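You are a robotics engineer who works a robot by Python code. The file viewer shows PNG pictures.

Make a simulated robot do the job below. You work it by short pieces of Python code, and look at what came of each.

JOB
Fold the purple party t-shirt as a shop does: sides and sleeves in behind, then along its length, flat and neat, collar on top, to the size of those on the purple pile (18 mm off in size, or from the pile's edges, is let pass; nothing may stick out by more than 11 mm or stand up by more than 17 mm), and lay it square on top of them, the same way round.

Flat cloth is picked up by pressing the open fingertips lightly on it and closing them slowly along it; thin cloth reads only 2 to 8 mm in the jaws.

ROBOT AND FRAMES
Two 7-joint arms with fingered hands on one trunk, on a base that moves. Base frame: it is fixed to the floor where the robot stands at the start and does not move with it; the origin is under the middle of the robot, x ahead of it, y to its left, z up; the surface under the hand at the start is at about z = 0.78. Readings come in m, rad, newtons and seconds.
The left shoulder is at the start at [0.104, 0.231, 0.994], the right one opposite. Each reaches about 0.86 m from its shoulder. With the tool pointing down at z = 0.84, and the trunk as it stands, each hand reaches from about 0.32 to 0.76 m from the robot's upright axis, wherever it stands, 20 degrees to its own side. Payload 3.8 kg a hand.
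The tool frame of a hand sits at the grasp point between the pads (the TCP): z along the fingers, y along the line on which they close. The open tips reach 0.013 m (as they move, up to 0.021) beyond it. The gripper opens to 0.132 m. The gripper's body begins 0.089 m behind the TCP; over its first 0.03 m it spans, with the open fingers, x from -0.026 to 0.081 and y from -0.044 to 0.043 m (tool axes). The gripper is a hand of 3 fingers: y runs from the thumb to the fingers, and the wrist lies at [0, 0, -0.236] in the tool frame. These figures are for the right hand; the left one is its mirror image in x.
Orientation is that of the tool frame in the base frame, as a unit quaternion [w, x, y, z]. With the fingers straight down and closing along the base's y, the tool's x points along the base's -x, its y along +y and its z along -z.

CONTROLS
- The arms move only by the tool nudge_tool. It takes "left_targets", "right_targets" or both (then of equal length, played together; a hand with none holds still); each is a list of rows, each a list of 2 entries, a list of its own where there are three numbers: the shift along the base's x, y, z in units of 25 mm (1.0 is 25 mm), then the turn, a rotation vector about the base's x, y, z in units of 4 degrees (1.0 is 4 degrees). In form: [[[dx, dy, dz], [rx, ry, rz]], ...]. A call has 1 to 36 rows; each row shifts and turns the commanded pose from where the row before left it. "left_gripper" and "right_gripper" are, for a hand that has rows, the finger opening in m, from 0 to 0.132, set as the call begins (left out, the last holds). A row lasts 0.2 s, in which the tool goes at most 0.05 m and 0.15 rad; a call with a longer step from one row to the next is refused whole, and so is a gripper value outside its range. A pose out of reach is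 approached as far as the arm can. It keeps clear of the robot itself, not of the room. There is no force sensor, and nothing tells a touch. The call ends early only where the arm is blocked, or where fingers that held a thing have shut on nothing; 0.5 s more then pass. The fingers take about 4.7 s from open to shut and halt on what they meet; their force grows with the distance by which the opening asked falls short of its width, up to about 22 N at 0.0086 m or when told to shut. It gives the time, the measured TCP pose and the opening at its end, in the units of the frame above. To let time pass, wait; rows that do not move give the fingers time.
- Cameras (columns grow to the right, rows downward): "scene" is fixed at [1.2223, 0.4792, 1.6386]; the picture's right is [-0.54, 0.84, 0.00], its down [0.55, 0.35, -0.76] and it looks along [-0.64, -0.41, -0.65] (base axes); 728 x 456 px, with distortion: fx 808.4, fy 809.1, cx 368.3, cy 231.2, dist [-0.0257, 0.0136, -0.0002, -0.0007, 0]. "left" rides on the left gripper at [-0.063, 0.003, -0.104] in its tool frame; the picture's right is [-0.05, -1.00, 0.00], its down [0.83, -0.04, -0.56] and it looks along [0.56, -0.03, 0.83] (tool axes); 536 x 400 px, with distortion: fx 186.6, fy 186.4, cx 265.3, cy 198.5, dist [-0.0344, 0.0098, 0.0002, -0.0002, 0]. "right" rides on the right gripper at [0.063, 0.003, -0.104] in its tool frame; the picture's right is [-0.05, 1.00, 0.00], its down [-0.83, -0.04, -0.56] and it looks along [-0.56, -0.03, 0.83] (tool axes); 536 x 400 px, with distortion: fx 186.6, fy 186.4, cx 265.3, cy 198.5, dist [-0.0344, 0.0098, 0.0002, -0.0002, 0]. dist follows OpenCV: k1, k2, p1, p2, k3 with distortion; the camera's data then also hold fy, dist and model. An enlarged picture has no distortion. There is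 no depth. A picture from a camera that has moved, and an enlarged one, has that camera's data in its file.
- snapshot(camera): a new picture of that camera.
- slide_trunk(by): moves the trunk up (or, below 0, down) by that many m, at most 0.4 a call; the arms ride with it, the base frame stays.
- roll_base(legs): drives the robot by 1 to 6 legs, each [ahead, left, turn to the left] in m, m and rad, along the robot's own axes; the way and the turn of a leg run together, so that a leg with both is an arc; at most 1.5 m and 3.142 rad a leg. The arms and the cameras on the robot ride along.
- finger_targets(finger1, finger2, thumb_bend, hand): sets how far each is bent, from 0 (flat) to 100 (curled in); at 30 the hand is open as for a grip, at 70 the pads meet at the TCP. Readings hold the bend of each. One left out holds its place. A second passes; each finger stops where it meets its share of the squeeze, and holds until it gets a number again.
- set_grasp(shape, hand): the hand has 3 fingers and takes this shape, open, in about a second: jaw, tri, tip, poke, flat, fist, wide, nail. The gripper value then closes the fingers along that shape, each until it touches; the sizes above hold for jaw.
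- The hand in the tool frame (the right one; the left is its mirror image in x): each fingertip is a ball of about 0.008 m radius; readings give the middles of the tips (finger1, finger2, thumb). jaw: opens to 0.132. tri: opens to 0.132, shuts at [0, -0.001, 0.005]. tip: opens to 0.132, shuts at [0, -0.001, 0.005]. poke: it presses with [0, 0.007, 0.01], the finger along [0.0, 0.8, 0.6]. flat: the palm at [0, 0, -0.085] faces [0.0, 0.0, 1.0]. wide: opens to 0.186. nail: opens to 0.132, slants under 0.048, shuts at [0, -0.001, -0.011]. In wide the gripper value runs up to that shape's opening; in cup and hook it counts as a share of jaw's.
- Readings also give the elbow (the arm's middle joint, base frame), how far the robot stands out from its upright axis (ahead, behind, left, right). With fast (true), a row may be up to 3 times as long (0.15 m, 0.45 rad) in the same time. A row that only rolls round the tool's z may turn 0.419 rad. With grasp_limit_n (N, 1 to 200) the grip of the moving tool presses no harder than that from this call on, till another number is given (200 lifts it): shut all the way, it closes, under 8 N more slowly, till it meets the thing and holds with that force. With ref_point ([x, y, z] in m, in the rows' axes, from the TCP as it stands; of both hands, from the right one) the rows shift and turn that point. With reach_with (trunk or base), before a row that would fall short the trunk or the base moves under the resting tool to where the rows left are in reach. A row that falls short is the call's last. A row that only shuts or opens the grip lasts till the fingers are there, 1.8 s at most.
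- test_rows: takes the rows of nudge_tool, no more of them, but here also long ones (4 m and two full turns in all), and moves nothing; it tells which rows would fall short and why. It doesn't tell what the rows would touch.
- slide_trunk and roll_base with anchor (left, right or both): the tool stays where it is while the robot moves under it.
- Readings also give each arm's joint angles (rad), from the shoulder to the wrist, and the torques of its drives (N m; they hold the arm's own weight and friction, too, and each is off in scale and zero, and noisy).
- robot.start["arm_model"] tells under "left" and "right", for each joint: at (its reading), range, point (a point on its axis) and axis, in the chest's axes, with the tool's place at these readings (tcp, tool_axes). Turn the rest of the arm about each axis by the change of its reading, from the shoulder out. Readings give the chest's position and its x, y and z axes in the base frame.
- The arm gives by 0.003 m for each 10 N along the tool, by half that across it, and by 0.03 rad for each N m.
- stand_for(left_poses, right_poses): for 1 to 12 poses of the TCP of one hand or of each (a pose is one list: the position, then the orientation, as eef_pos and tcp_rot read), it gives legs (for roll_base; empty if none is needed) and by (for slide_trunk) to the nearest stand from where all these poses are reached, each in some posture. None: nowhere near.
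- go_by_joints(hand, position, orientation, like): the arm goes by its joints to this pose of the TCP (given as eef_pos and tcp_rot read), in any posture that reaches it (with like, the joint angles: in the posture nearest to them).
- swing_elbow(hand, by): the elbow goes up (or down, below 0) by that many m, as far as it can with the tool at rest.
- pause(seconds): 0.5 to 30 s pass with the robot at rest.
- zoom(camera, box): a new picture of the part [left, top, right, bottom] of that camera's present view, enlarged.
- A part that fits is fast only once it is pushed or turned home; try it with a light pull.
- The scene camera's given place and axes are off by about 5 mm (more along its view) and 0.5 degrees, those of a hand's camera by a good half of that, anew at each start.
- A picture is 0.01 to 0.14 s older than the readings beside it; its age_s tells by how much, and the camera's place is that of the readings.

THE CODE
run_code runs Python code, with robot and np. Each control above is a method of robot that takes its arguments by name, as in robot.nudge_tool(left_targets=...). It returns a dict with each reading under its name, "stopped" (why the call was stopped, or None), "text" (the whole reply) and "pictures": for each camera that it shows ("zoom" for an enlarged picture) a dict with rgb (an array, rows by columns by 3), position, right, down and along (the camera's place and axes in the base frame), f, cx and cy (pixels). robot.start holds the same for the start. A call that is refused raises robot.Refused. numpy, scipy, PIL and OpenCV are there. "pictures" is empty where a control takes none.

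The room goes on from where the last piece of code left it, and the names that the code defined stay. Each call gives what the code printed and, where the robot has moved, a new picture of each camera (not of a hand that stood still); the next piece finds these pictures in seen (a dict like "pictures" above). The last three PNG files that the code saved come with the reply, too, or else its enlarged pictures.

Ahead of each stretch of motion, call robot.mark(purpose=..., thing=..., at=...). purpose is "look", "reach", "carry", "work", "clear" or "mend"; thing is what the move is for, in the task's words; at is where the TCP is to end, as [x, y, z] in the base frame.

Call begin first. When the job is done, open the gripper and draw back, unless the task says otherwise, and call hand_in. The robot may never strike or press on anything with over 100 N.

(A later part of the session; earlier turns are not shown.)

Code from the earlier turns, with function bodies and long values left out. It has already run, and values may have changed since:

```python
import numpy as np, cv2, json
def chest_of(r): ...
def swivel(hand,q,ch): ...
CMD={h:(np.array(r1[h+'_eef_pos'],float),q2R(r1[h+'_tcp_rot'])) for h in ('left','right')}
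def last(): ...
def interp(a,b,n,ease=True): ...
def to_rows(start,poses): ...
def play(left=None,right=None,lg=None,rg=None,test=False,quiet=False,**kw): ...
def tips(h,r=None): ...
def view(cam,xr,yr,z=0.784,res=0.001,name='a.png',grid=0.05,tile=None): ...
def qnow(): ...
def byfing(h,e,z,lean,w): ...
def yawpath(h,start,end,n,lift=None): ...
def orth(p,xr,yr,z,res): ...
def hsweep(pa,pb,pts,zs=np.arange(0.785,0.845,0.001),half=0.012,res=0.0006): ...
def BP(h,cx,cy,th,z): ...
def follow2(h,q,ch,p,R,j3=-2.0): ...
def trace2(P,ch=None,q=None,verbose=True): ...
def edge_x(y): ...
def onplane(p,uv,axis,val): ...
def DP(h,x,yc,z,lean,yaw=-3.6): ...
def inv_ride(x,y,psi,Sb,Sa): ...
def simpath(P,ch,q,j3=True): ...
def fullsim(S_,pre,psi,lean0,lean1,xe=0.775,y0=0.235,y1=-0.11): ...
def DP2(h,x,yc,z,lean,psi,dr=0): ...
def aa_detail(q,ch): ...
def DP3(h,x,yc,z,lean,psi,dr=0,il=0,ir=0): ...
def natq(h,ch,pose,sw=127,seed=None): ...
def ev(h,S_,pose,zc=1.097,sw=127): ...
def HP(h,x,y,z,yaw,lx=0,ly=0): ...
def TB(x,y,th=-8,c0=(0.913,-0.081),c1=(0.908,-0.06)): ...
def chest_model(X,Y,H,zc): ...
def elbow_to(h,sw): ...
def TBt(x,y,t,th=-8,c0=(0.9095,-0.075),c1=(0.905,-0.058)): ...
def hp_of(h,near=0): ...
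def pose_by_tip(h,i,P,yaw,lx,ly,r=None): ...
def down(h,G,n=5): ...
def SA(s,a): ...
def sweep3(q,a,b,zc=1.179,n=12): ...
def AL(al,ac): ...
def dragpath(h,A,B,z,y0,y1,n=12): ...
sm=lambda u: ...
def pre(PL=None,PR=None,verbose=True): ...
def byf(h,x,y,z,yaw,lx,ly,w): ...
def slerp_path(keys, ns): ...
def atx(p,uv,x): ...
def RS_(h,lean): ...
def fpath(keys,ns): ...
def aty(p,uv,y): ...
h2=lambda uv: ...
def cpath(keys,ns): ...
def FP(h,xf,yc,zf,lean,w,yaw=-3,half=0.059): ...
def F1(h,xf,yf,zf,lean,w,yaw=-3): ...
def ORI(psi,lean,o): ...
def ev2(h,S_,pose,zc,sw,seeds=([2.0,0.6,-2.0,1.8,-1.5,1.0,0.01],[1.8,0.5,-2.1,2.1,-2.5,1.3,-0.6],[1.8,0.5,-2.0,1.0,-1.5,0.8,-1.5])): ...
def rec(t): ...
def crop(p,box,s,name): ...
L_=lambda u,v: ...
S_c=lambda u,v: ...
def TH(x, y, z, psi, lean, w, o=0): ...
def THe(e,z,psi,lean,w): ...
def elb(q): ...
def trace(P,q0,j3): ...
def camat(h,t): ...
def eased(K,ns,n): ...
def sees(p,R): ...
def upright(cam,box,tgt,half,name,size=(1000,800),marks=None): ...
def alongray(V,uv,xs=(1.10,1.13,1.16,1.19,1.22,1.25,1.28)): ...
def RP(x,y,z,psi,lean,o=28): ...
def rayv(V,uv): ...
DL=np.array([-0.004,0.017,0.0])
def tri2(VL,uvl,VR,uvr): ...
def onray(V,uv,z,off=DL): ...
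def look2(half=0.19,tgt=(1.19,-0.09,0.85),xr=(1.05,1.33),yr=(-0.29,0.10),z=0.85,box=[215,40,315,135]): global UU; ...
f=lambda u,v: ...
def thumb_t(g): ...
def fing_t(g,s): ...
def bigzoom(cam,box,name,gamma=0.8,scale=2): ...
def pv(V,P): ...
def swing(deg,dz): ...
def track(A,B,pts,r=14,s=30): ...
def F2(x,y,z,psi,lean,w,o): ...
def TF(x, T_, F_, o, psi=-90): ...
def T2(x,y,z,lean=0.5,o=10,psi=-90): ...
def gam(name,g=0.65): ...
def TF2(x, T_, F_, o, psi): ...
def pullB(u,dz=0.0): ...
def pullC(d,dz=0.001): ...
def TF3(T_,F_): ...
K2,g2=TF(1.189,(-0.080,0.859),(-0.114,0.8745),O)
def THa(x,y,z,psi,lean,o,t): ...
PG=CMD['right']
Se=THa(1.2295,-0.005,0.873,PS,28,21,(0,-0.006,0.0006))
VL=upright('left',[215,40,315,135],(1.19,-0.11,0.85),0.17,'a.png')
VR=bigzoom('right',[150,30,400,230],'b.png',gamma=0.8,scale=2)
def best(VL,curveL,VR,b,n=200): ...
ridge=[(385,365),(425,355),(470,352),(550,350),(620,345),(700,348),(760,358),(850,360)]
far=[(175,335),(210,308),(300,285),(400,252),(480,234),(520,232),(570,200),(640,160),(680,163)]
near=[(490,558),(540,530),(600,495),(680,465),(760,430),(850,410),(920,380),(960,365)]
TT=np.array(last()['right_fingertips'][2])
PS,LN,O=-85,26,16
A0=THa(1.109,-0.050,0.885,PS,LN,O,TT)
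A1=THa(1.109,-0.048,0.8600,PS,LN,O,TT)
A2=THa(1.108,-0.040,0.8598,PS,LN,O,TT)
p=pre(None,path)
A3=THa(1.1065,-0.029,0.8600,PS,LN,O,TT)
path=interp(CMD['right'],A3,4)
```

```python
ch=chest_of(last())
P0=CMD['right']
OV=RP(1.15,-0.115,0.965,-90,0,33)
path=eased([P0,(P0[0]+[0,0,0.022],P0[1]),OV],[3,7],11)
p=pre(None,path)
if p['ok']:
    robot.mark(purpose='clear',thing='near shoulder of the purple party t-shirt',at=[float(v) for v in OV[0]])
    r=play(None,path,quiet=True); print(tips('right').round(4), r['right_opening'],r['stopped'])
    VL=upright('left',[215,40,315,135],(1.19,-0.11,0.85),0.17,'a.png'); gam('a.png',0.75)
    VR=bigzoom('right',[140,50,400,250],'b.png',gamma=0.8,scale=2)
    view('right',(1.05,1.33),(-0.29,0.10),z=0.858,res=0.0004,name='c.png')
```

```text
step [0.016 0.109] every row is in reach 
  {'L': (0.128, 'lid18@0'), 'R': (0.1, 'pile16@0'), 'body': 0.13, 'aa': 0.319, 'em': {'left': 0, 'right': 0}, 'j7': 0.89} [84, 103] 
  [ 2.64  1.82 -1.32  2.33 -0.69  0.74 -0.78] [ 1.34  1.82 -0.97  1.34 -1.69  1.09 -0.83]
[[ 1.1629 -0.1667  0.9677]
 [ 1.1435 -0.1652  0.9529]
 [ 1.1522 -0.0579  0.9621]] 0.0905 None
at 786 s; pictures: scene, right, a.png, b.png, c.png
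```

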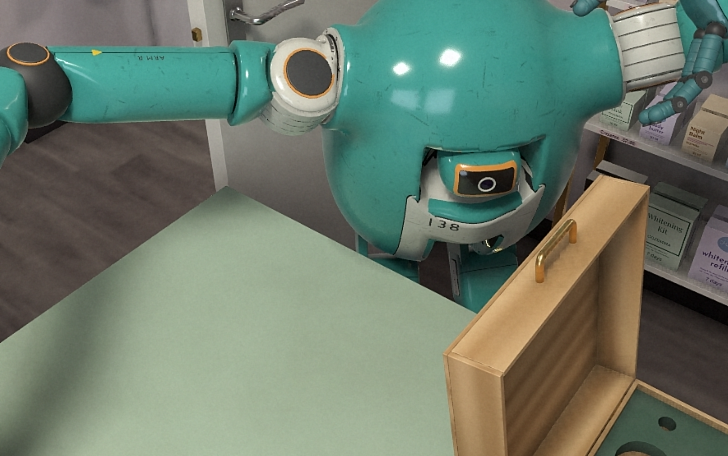

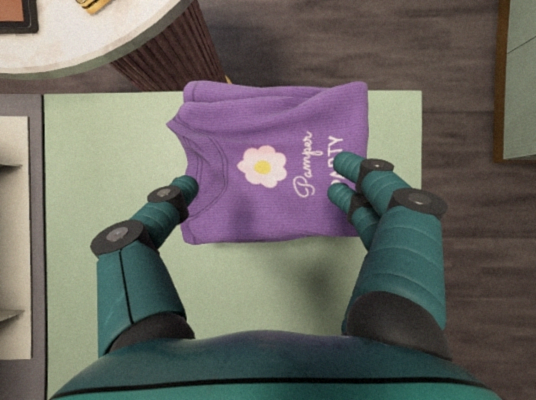

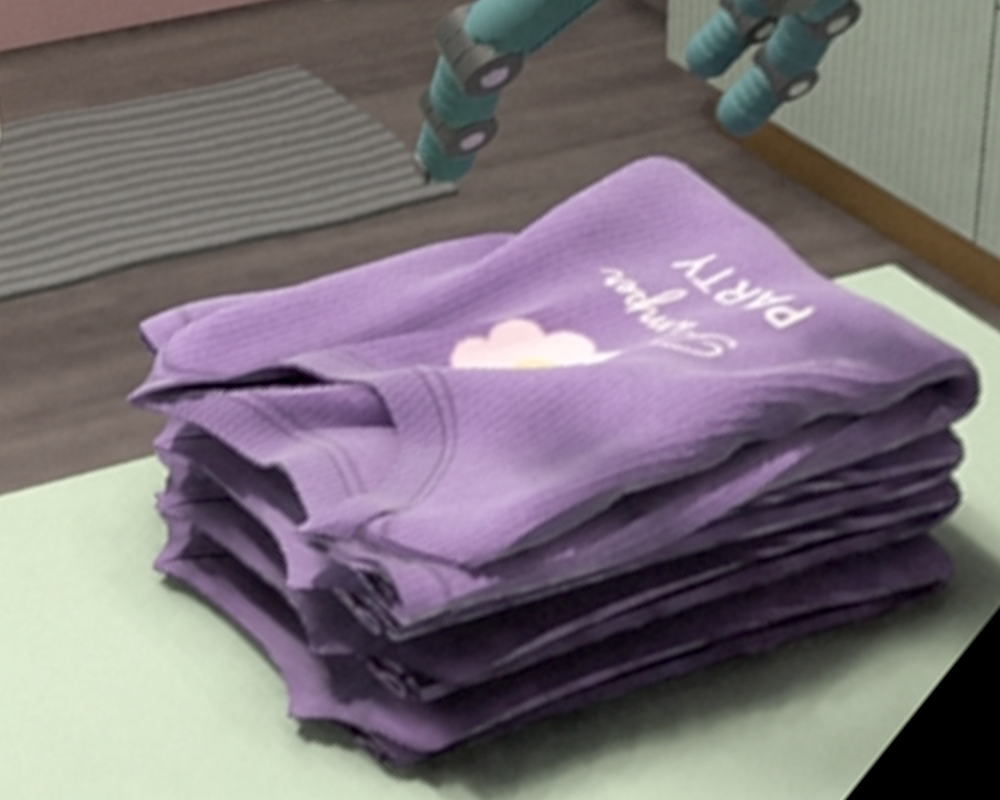

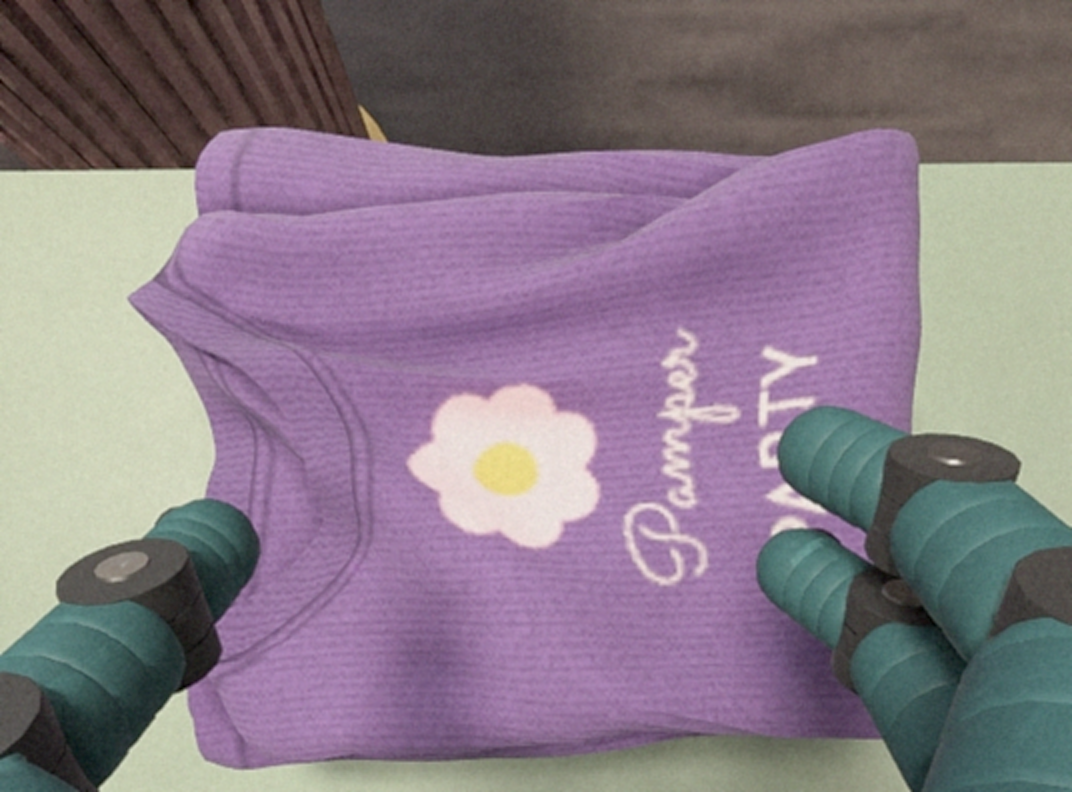

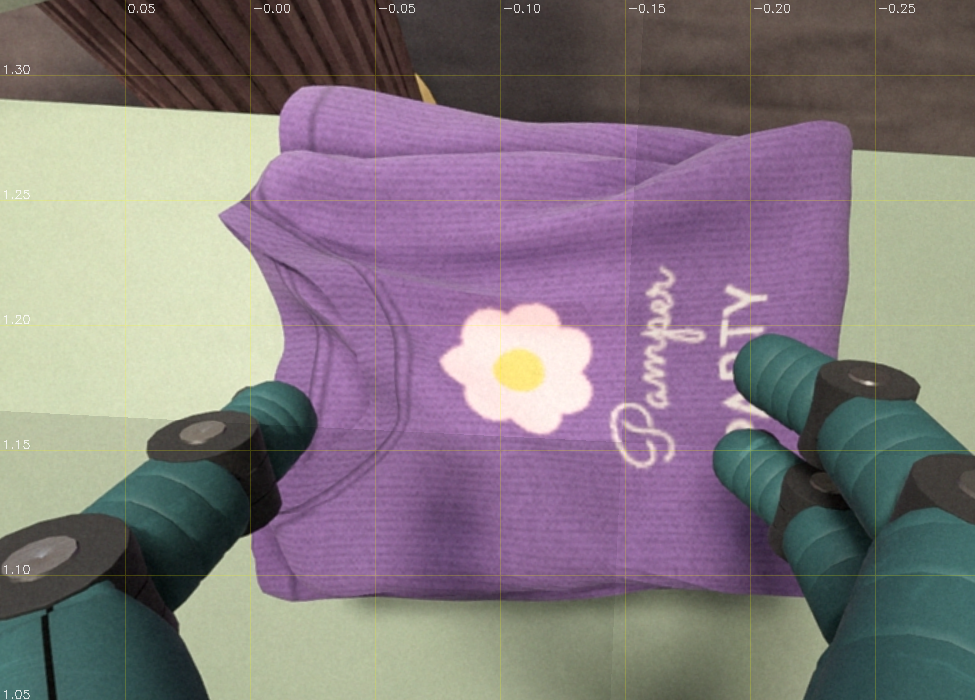

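```python
UU=upright('left',[215,40,315,135],(1.19,-0.11,0.85),0.19,'a.png')
obs=[(A3,(597,320)),(Se,(422,220)),(RP(1.18,-0.05,0.925,-75,20,24),(508,158)),((PG[0]*0+np.array(K2[0])+[0.010,0.039,0.0215],K2[1]),(402,262))]
A=np.zeros((3,3)); b=np.zeros(3)
for (p_,R_),uv in obs:
    o_=R_.inv().apply(np.array(UU['position'])+DL-p_); d=R_.inv().apply(rayv(UU,uv)); M=np.eye(3)-np.outer(d,d); A+=M; b+=M@o_
Xb=np.linalg.solve(A,b); print('box corner in tool frame',Xb.round(3))
ch=chest_of(last())
TT=np.array(last()['right_fingertips'][2])
for psi,lean,o in [(-90,15,46),(-90,15,52),(-75,20,46),(-60,25,42),(-45,35,35),(-30,42,25),(-30,48,25)]:
    P=THa(1.307,-0.035,0.856,psi,lean,o,TT)
    path=interp(CMD['right'],P,10)
    q,i=simpath({'right':path},ch,qnow(),False)
    print(psi,lean,o,i['R'],i['em']['right'],round(swivel('right',q['right'],ch)),q['right'].round(2), robot.test_rows(right_targets=to_rows(CMD['right'],path))['text'][:22].strip(),'box',(P[0]+P[1].apply(Xb)).round(3))
```

```text
box corner in tool frame [-0.038 -0.009 -0.1  ]
-90 15 46 (0.054, 'pile16@9') 0.0301 105 [ 1.54  1.22 -1.31  0.48 -1.97  0.76 -1.05] right hand would fall box [ 1.206 -0.068  0.912]
-90 15 52 (0.056, 'pile16@9') 0 93 [ 1.49  1.15 -1.07  0.37 -2.18  0.65 -1.08] every row is in reach box [ 1.202 -0.071  0.901]
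-75 20 46 (0.05, 'pile16@9') 0.0373 -84 [ 1.57  1.05 -1.17  0.03 -1.61  0.62 -1.86] right hand would fall box [ 1.217 -0.088  0.914]
-60 25 42 (0.046, 'pile16@9') 0.0686 -92 [ 1.56  1.07 -1.01  0.03 -1.55  0.68 -2.29] right hand would fall box [ 1.233 -0.101  0.923]
-45 35 35 (0.048, 'pile16@9') 0.0843 97 [ 1.47  1.23 -1.12  0.42 -1.62  0.68 -2.25] right hand would fall box [ 1.244 -0.1    0.935]
-30 42 25 (0.054, 'pile16@9') 0.0841 94 [ 1.52  1.17 -1.11  0.33 -1.67  0.71 -2.5 ] right hand would fall box [ 1.253 -0.093  0.945]
-30 48 25 (0.054, 'pile16@9') 0.0613 101 [ 1.53  1.17 -1.22  0.33 -1.69  0.58 -2.43] right hand would fall box [ 1.245 -0.089  0.943]
at 786 s; pictures: scene, a.png
```

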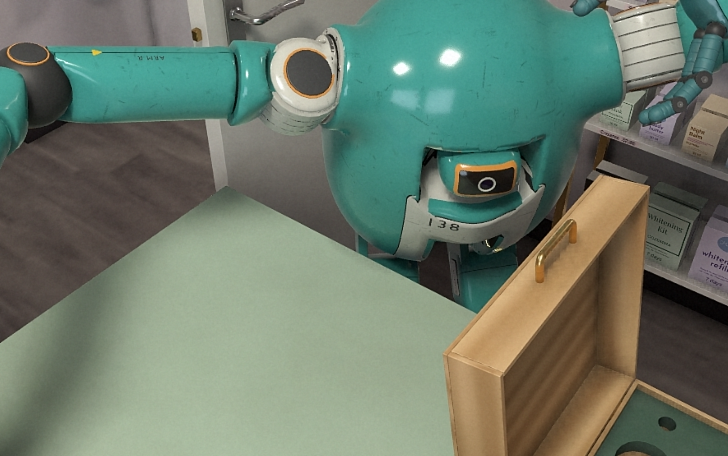

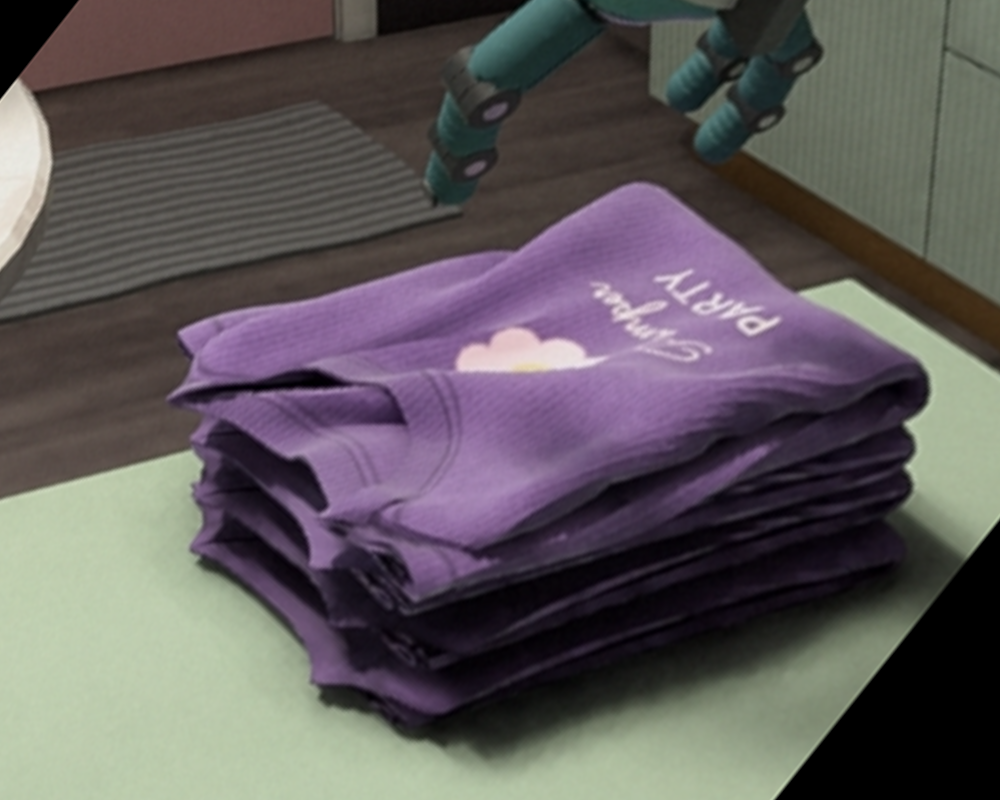

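```python
ch=chest_of(last())
PS,LN,O=-92,22,54
H0=THa(1.300,-0.036,0.895,PS,LN,O,TT); H1=THa(1.309,-0.036,0.866,PS,LN,O,TT)
H2=THa(1.309,-0.036,0.857,PS,LN,O,TT)
path=eased([CMD['right'],H0,H1],[8,3],13)
p=pre(None,path+[H2])
if p['ok']:
    robot.mark(purpose='reach',thing='far hem corner of the purple party t-shirt',at=[float(v) for v in H1[0]])
    r=play(None,path,quiet=True); print(tips('right').round(4))
    VL2=upright('left',[240,60,295,115],(1.27,-0.05,0.858),0.08,'a.png'); gam('a.png',0.75)
    VR2=bigzoom('right',[100,110,300,290],'b.png',gamma=0.8,scale=2)
    view('right',(1.15,1.35),(-0.27,0.05),z=0.856,res=0.0003,name='c.png')
```

```text
step [0.027 0.087] every row is in reach 
  {'L': (0.128, 'lid18@0'), 'R': (0.059, 'pile16@13'), 'body': 0.13, 'aa': 0.319, 'em': {'left': 0, 'right': 0}, 'j7': 0.98} [84, 94] 
  [ 2.64  1.82 -1.32  2.33 -0.69  0.74 -0.78] [ 1.51  1.12 -1.11  0.38 -2.36  0.7  -0.98]
[[ 1.314  -0.1322  0.9154]
 [ 1.3008 -0.1382  0.8956]
 [ 1.3096 -0.0347  0.8659]]
at 789 s; pictures: scene, right, a.png, b.png, c.png
```

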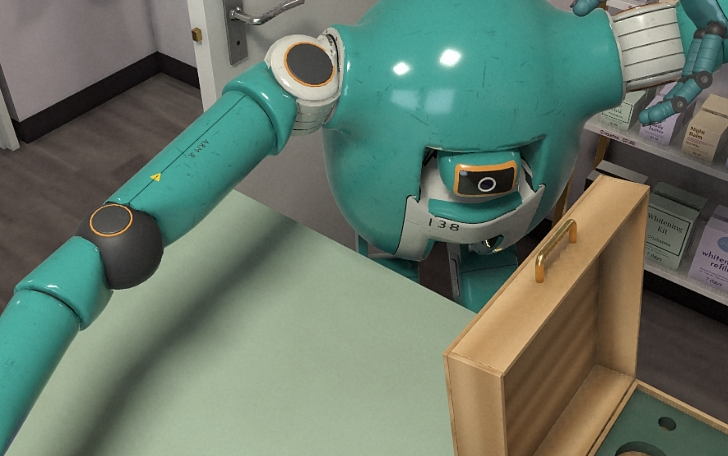

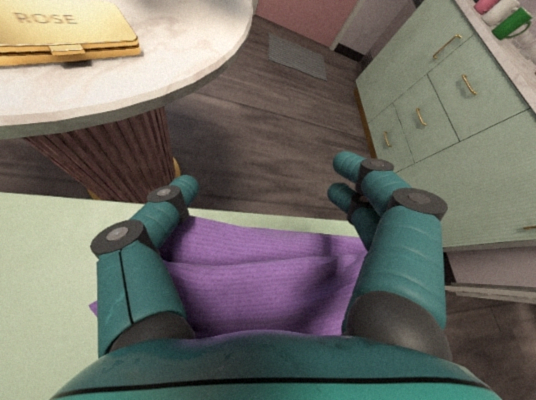

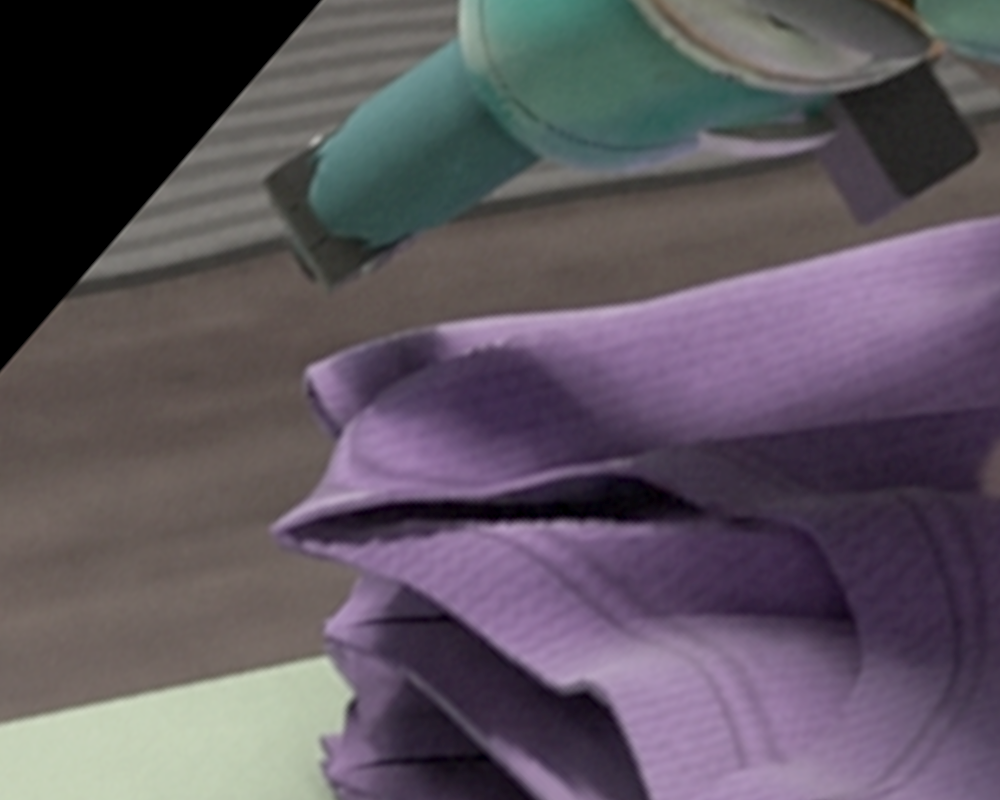

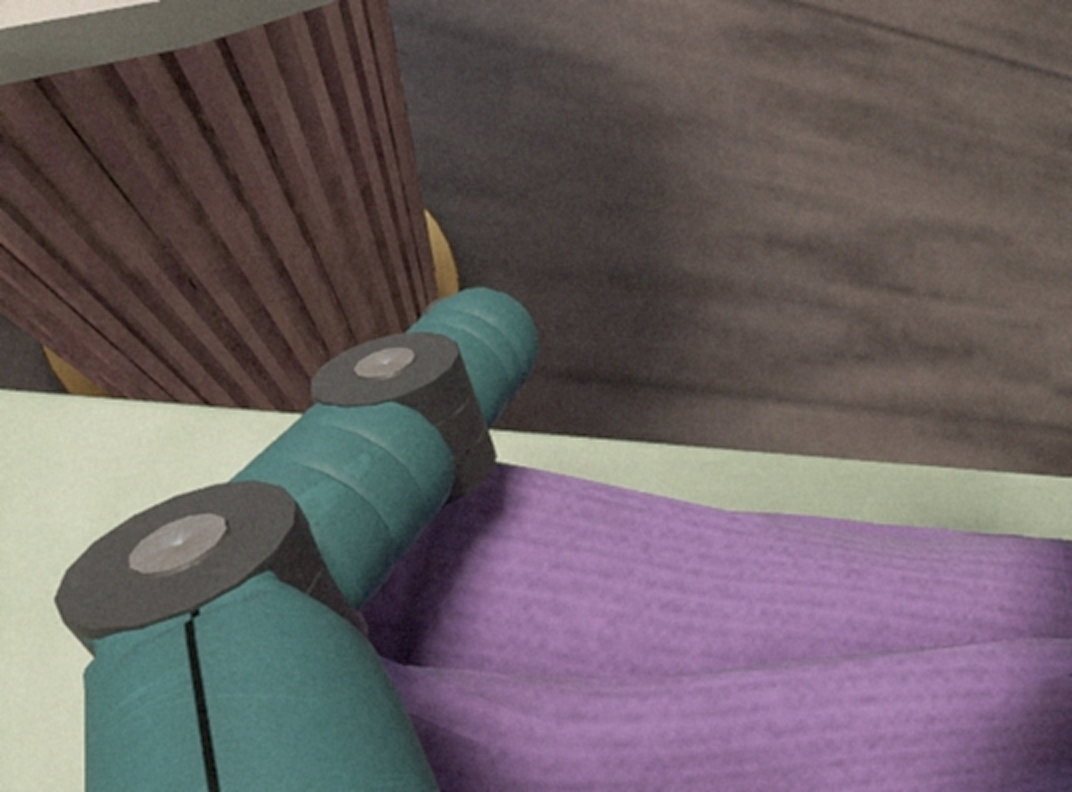

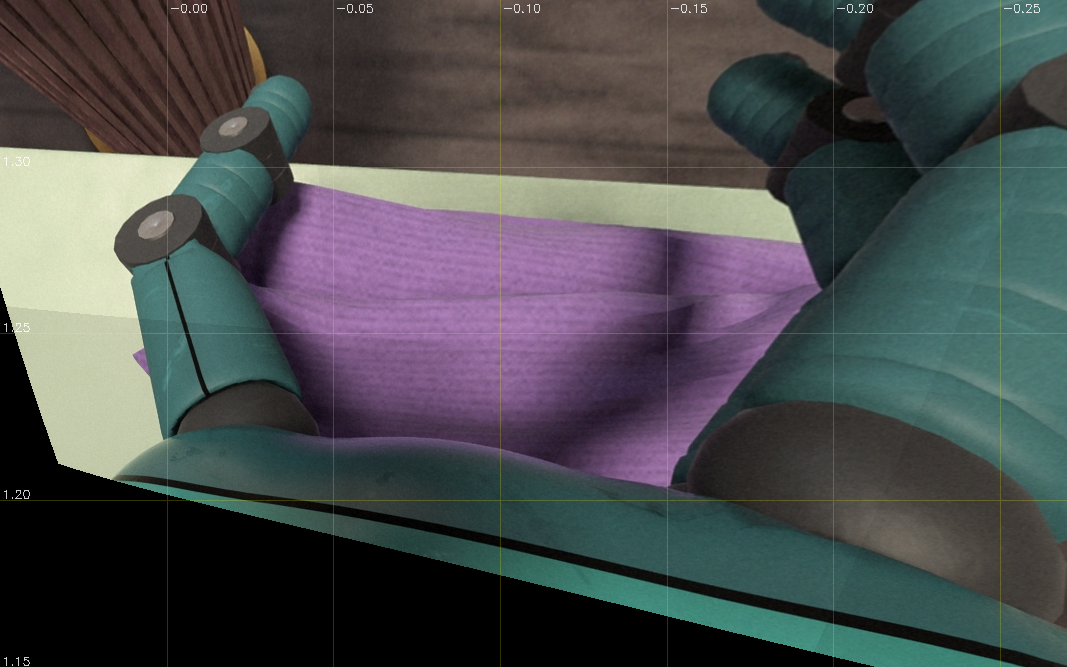

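```python
ch=chest_of(last())
H2=THa(1.3075,-0.036,0.8565,PS,LN,O,TT); H3=THa(1.2935,-0.032,0.8565,PS,LN,O,TT)
path=interp(CMD['right'],H2,3)+interp(H2,H3,5)
p=pre(None,path)
if p['ok']:
    robot.mark(purpose='work',thing='far hem corner of the purple party t-shirt',at=[float(v) for v in H3[0]])
    r=play(None,path,quiet=True); print(tips('right').round(4))
    VL3=upright('left',[240,60,295,115],(1.27,-0.05,0.858),0.08,'a.png'); gam('a.png',0.75)
    VR3=bigzoom('right',[100,110,300,290],'b.png',gamma=0.8,scale=2)
    view('right',(1.15,1.35),(-0.27,0.05),z=0.856,res=0.0003,name='c.png')
```

```text
step [0.004 0.   ] every row is in reach 
  {'L': (0.128, 'lid18@0'), 'R': (0.058, 'pile16@2'), 'body': 0.129, 'aa': 0.319, 'em': {'left': 0, 'right': 0}, 'j7': 0.96} [84, 100] 
  [ 2.64  1.82 -1.32  2.33 -0.69  0.74 -0.78] [ 1.47  1.25 -1.17  0.66 -2.4   0.8  -0.79]
[[ 1.2979 -0.1286  0.9058]
 [ 1.2847 -0.1345  0.8861]
 [ 1.2937 -0.031   0.8564]]
at 791 s; pictures: scene, right, a.png, b.png, c.png
```

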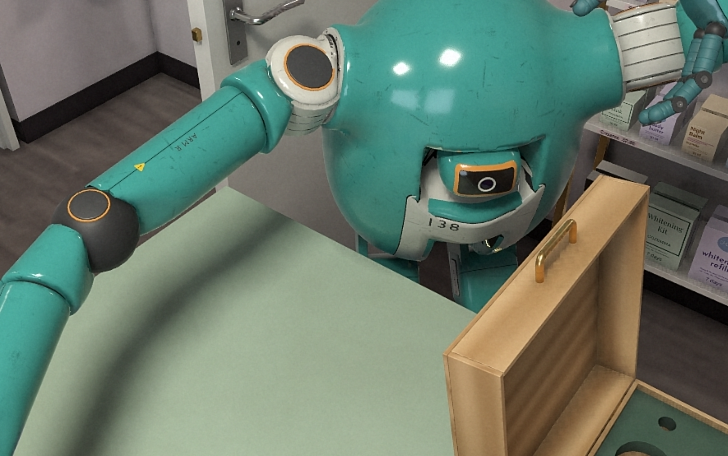

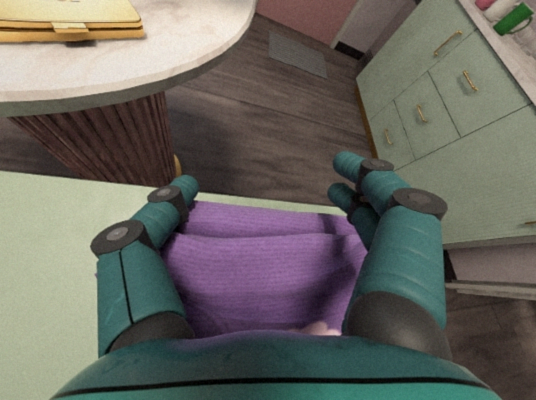

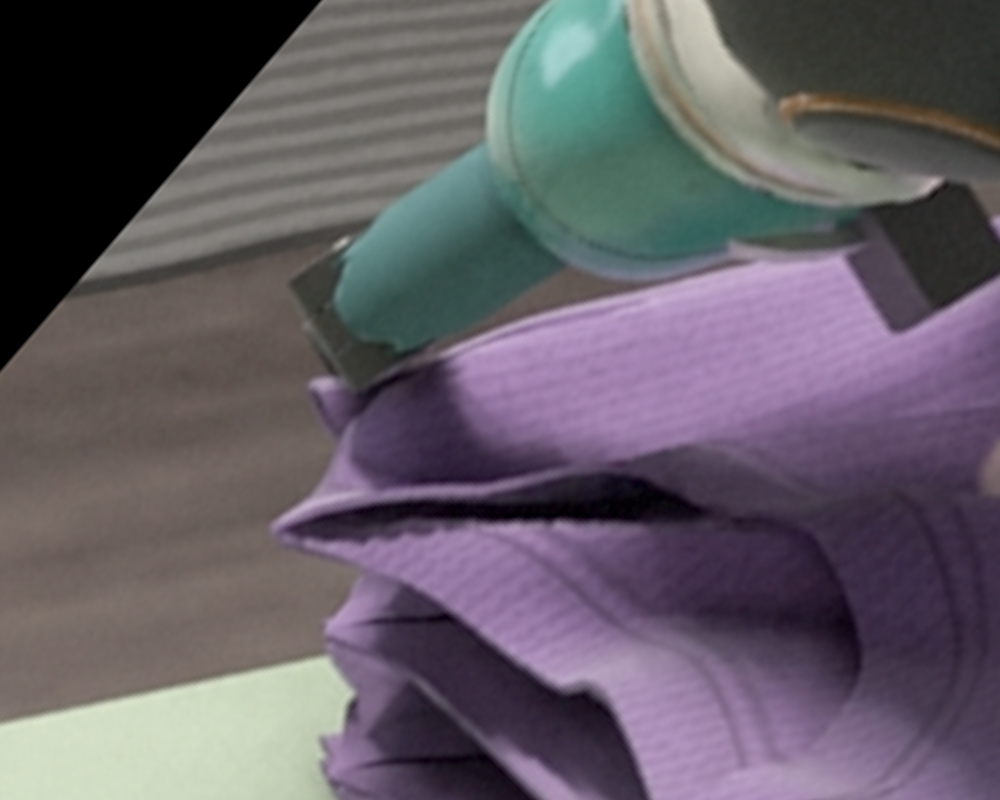

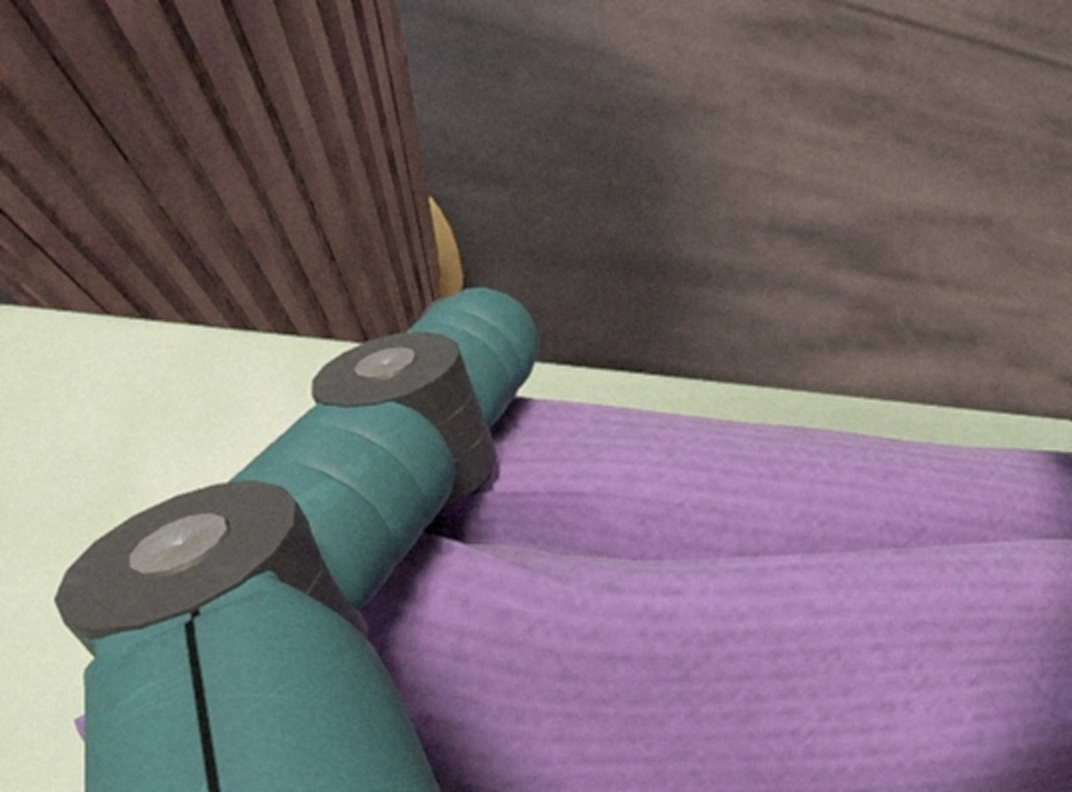

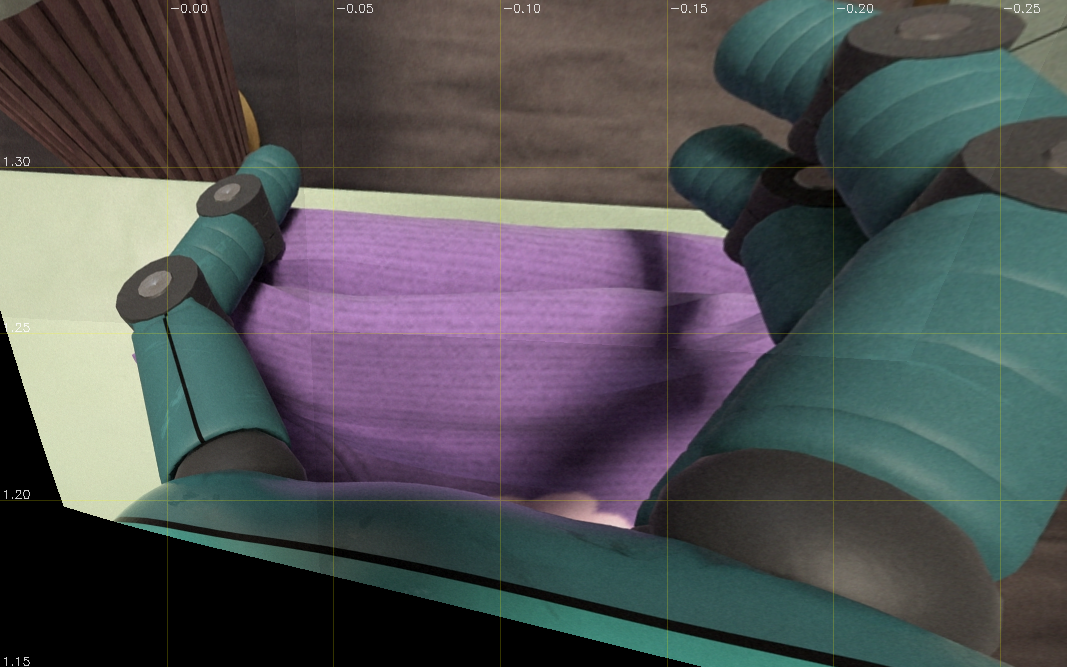

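```python
ch=chest_of(last())
H4=THa(1.2895,-0.031,0.8565,PS,LN,O,TT); H5=THa(1.288,-0.031,0.885,PS,LN,O,TT)
SP0=THa(1.236,-0.045,0.915,-90,6,42,TT)
path=interp(CMD['right'],H4,2)+eased([H4,H5,SP0],[4,6],10)
p=pre(None,path)
if p['ok']:
    robot.mark(purpose='reach',thing='far side of the top layer of the purple party t-shirt',at=[float(v) for v in SP0[0]])
    r=play(None,path,quiet=True); print(tips('right').round(4))
    VL3=upright('left',[215,40,315,135],(1.21,-0.11,0.85),0.15,'a.png'); gam('a.png',0.75)
    view('right',(1.15,1.35),(-0.27,0.05),z=0.858,res=0.0003,name='c.png')
```

```text
step [0.015 0.089] every row is in reach 
  {'L': (0.128, 'lid18@0'), 'R': (0.058, 'pile16@0'), 'body': 0.13, 'aa': 0.319, 'em': {'left': 0, 'right': 0}, 'j7': 0.89} [84, 98] 
  [ 2.64  1.82 -1.32  2.33 -0.69  0.74 -0.78] [ 1.4   1.55 -1.03  1.01 -1.97  0.95 -0.88]
[[ 1.2463 -0.152   0.9342]
 [ 1.2294 -0.1526  0.9165]
 [ 1.237  -0.0469  0.9152]]
at 793 s; pictures: scene, right, a.png, c.png
```

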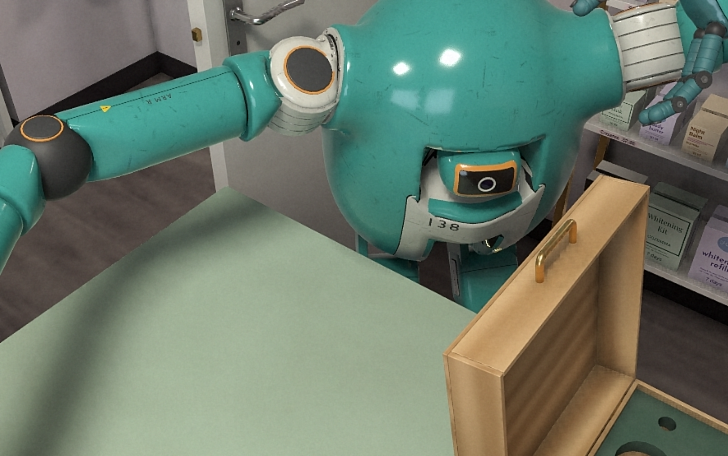

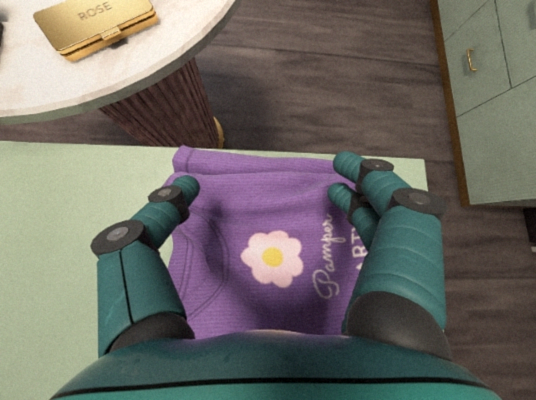

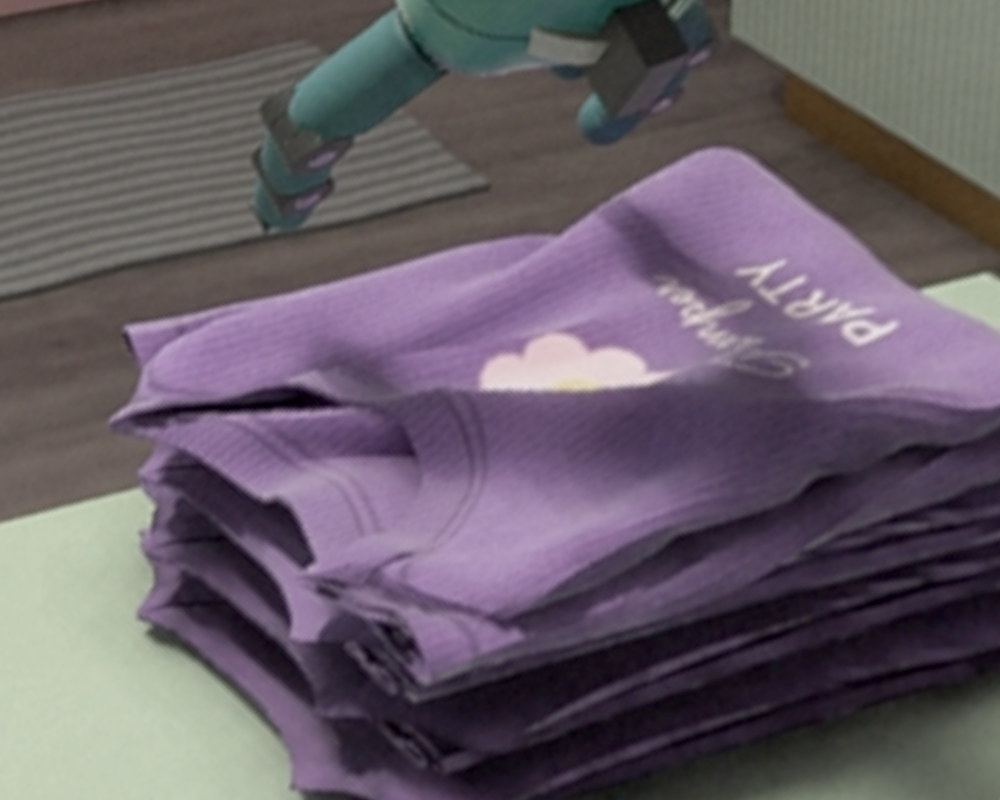

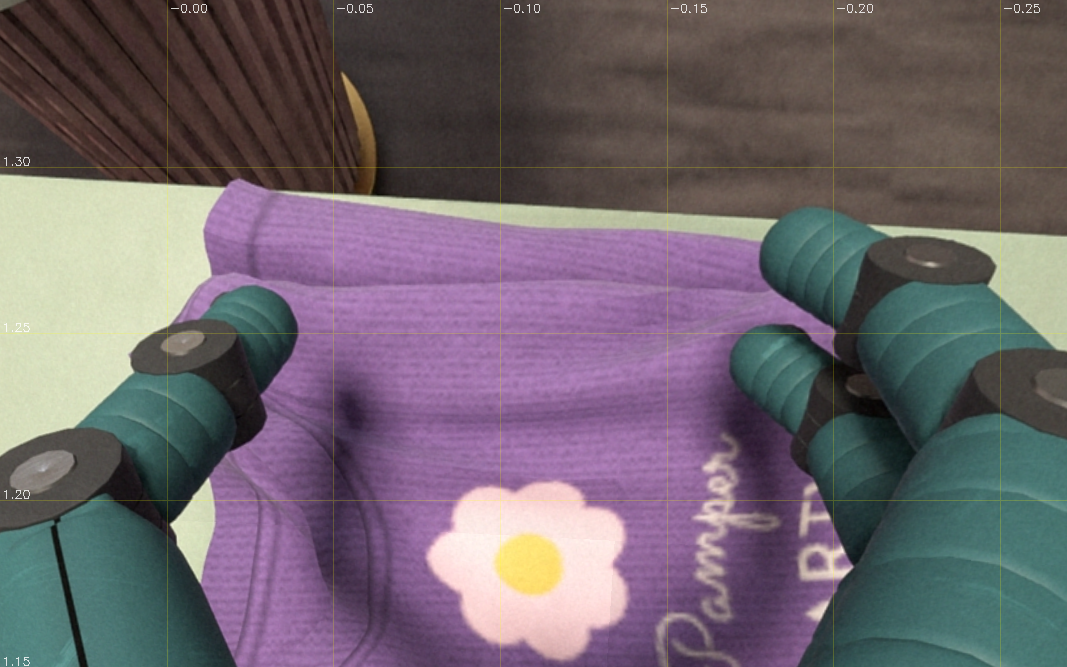

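```python
ch=chest_of(last())
FT=np.array(last()['right_fingertips']); print(FT.round(4))
PS,LN,O=-85,6.5,42
def SPp(x,y,z,ps=PS,ln=LN,o=O): return THa(x,y,z,ps,ln,o,FT[2])
B1=SPp(1.244,-0.036,0.8615); B2=SPp(1.253,-0.0375,0.8612)
print((B1[0]+B1[1].apply(FT)).round(3))
path=eased([CMD['right'],SPp(1.243,-0.037,0.885),B1],[3,3],7)
p=pre(None,path+interp(B1,B2,3))
if p['ok']:
    robot.mark(purpose='reach',thing='far side of the top layer of the purple party t-shirt',at=[float(v) for v in B1[0]])
    r=play(None,path,quiet=True); print(tips('right').round(4))
    view('right',(1.15,1.35),(-0.27,0.05),z=0.858,res=0.0003,name='b.png')
    robot.mark(purpose='work',thing='far side of the top layer of the purple party t-shirt',at=[float(v) for v in B2[0]])
    r=play(None,interp(B1,B2,3),quiet=True); print(tips('right').round(4))
    VL3=upright('left',[215,40,315,135],(1.21,-0.11,0.85),0.15,'a.png'); gam('a.png',0.75)
    view('right',(1.15,1.35),(-0.27,0.05),z=0.858,res=0.0003,name='c.png')
```

```text
[[ 0.0123  0.053   0.0047]
 [-0.0121  0.0517  0.0064]
 [ 0.     -0.0535  0.004 ]]
[[ 1.263 -0.14   0.881]
 [ 1.246 -0.142  0.864]
 [ 1.244 -0.036  0.862]]
step [0.013 0.035] every row is in reach 
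  {'L': (0.128, 'lid18@0'), 'R': (0.069, 'pile16@6'), 'body': 0.13, 'aa': 0.32, 'em': {'left': 0, 'right': 0}, 'j7': 1.06} [84, 98] 
  [ 2.64  1.82 -1.32  2.33 -0.69  0.74 -0.78] [ 1.36  1.41 -1.04  0.8  -1.91  0.81 -1.06]
[[ 1.2627 -0.1389  0.8812]
 [ 1.2459 -0.1409  0.8635]
 [ 1.2447 -0.035   0.8615]]
[[ 1.2718 -0.1401  0.8811]
 [ 1.2545 -0.1428  0.8651]
 [ 1.2537 -0.0362  0.8615]]
at 797 s; pictures: scene, right, b.png, a.png, c.png
```

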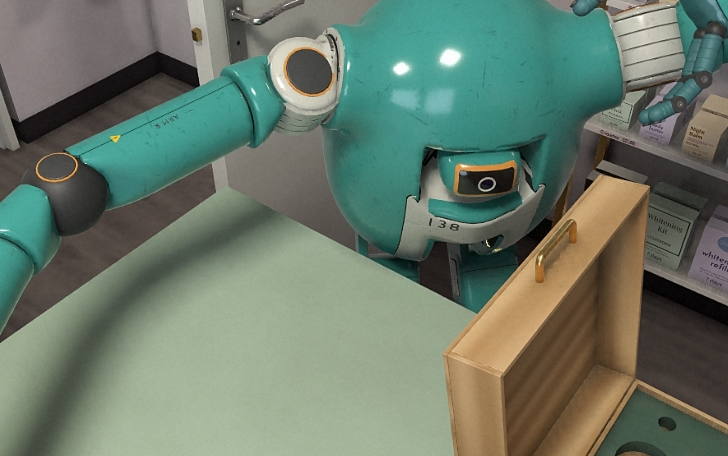

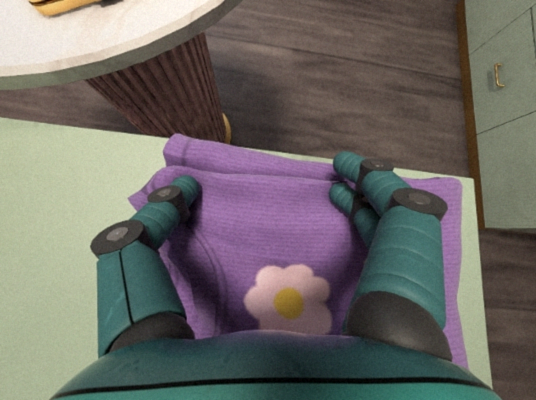

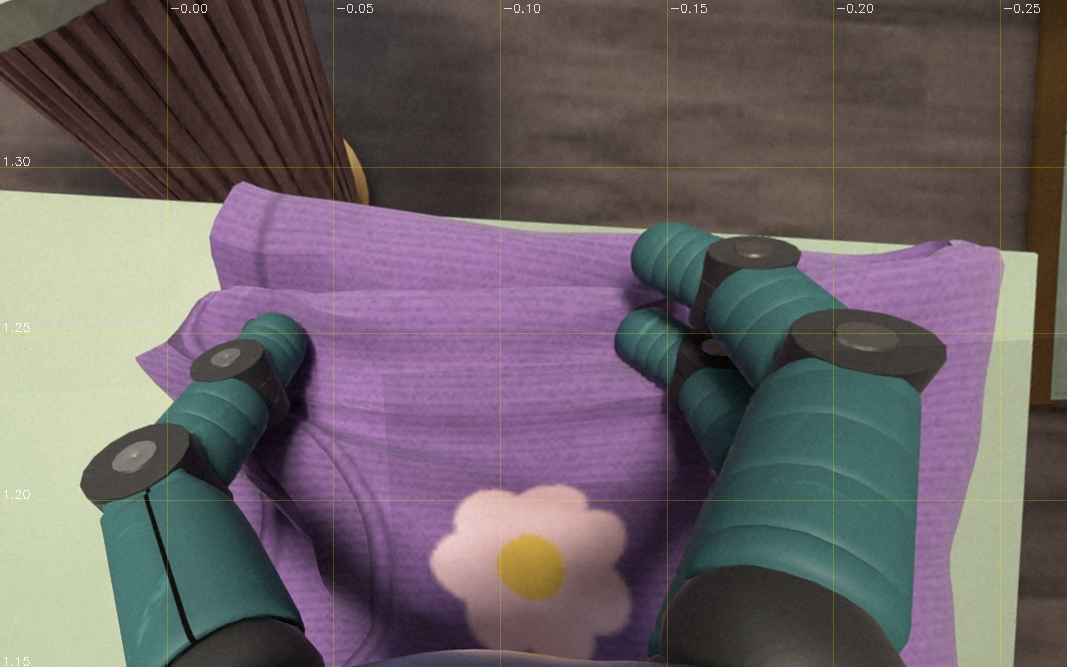

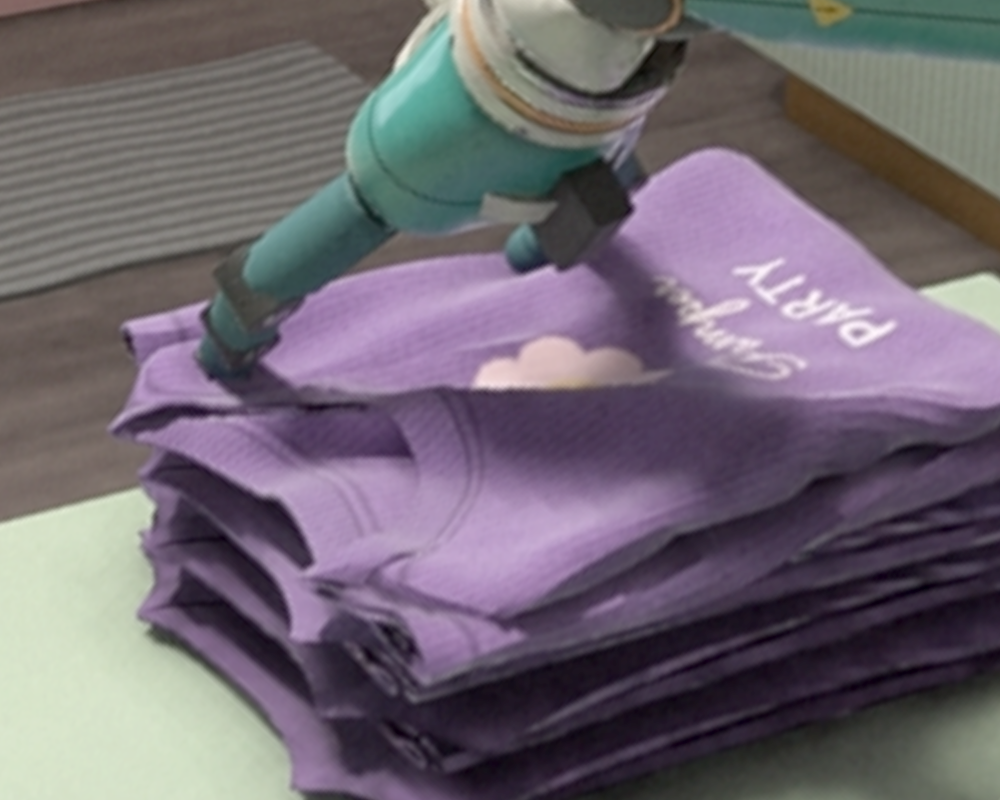

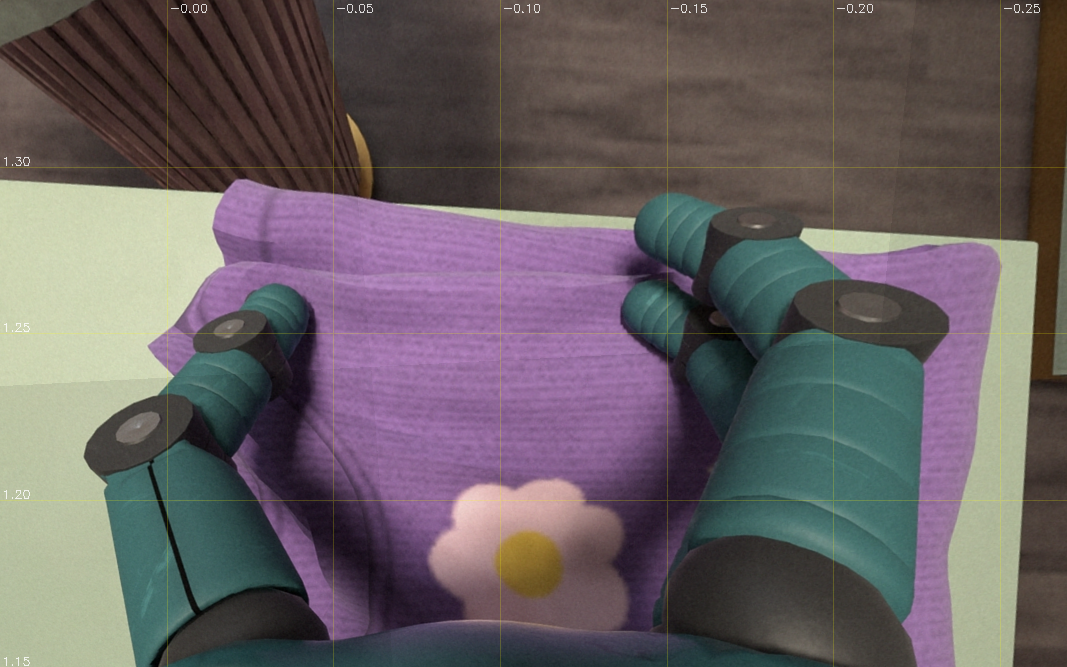

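```python
ch=chest_of(last())
B3=SPp(1.2665,-0.038,0.8615,o=44.5,ln=6.6)
path=interp(CMD['right'],B3,5)
print((B3[0]+B3[1].apply(FT)).round(4))
p=pre(None,path)
if p['ok']:
    robot.mark(purpose='work',thing='far side of the top layer of the purple party t-shirt',at=[float(v) for v in B3[0]])
    r=play(None,path,quiet=True); print(tips('right').round(4))
    VL3=upright('left',[215,40,315,135],(1.21,-0.11,0.85),0.15,'a.png'); gam('a.png',0.75)
    view('right',(1.15,1.35),(-0.27,0.05),z=0.858,res=0.0003,name='c.png')
```

```text
[[ 1.2849 -0.1417  0.8818]
 [ 1.2688 -0.1439  0.8635]
 [ 1.2665 -0.038   0.8615]]
step [0.003 0.011] every row is in reach 
  {'L': (0.128, 'lid18@0'), 'R': (0.066, 'pile16@3'), 'body': 0.129, 'aa': 0.32, 'em': {'left': 0, 'right': 0}, 'j7': 1.09} [84, 97] 
  [ 2.64  1.82 -1.32  2.33 -0.69  0.74 -0.78] [ 1.37  1.38 -1.03  0.73 -1.92  0.75 -1.09]
[[ 1.2847 -0.1407  0.8821]
 [ 1.268  -0.1434  0.8655]
 [ 1.2663 -0.0369  0.8624]]
at 798 s; pictures: scene, right, a.png, c.png
```

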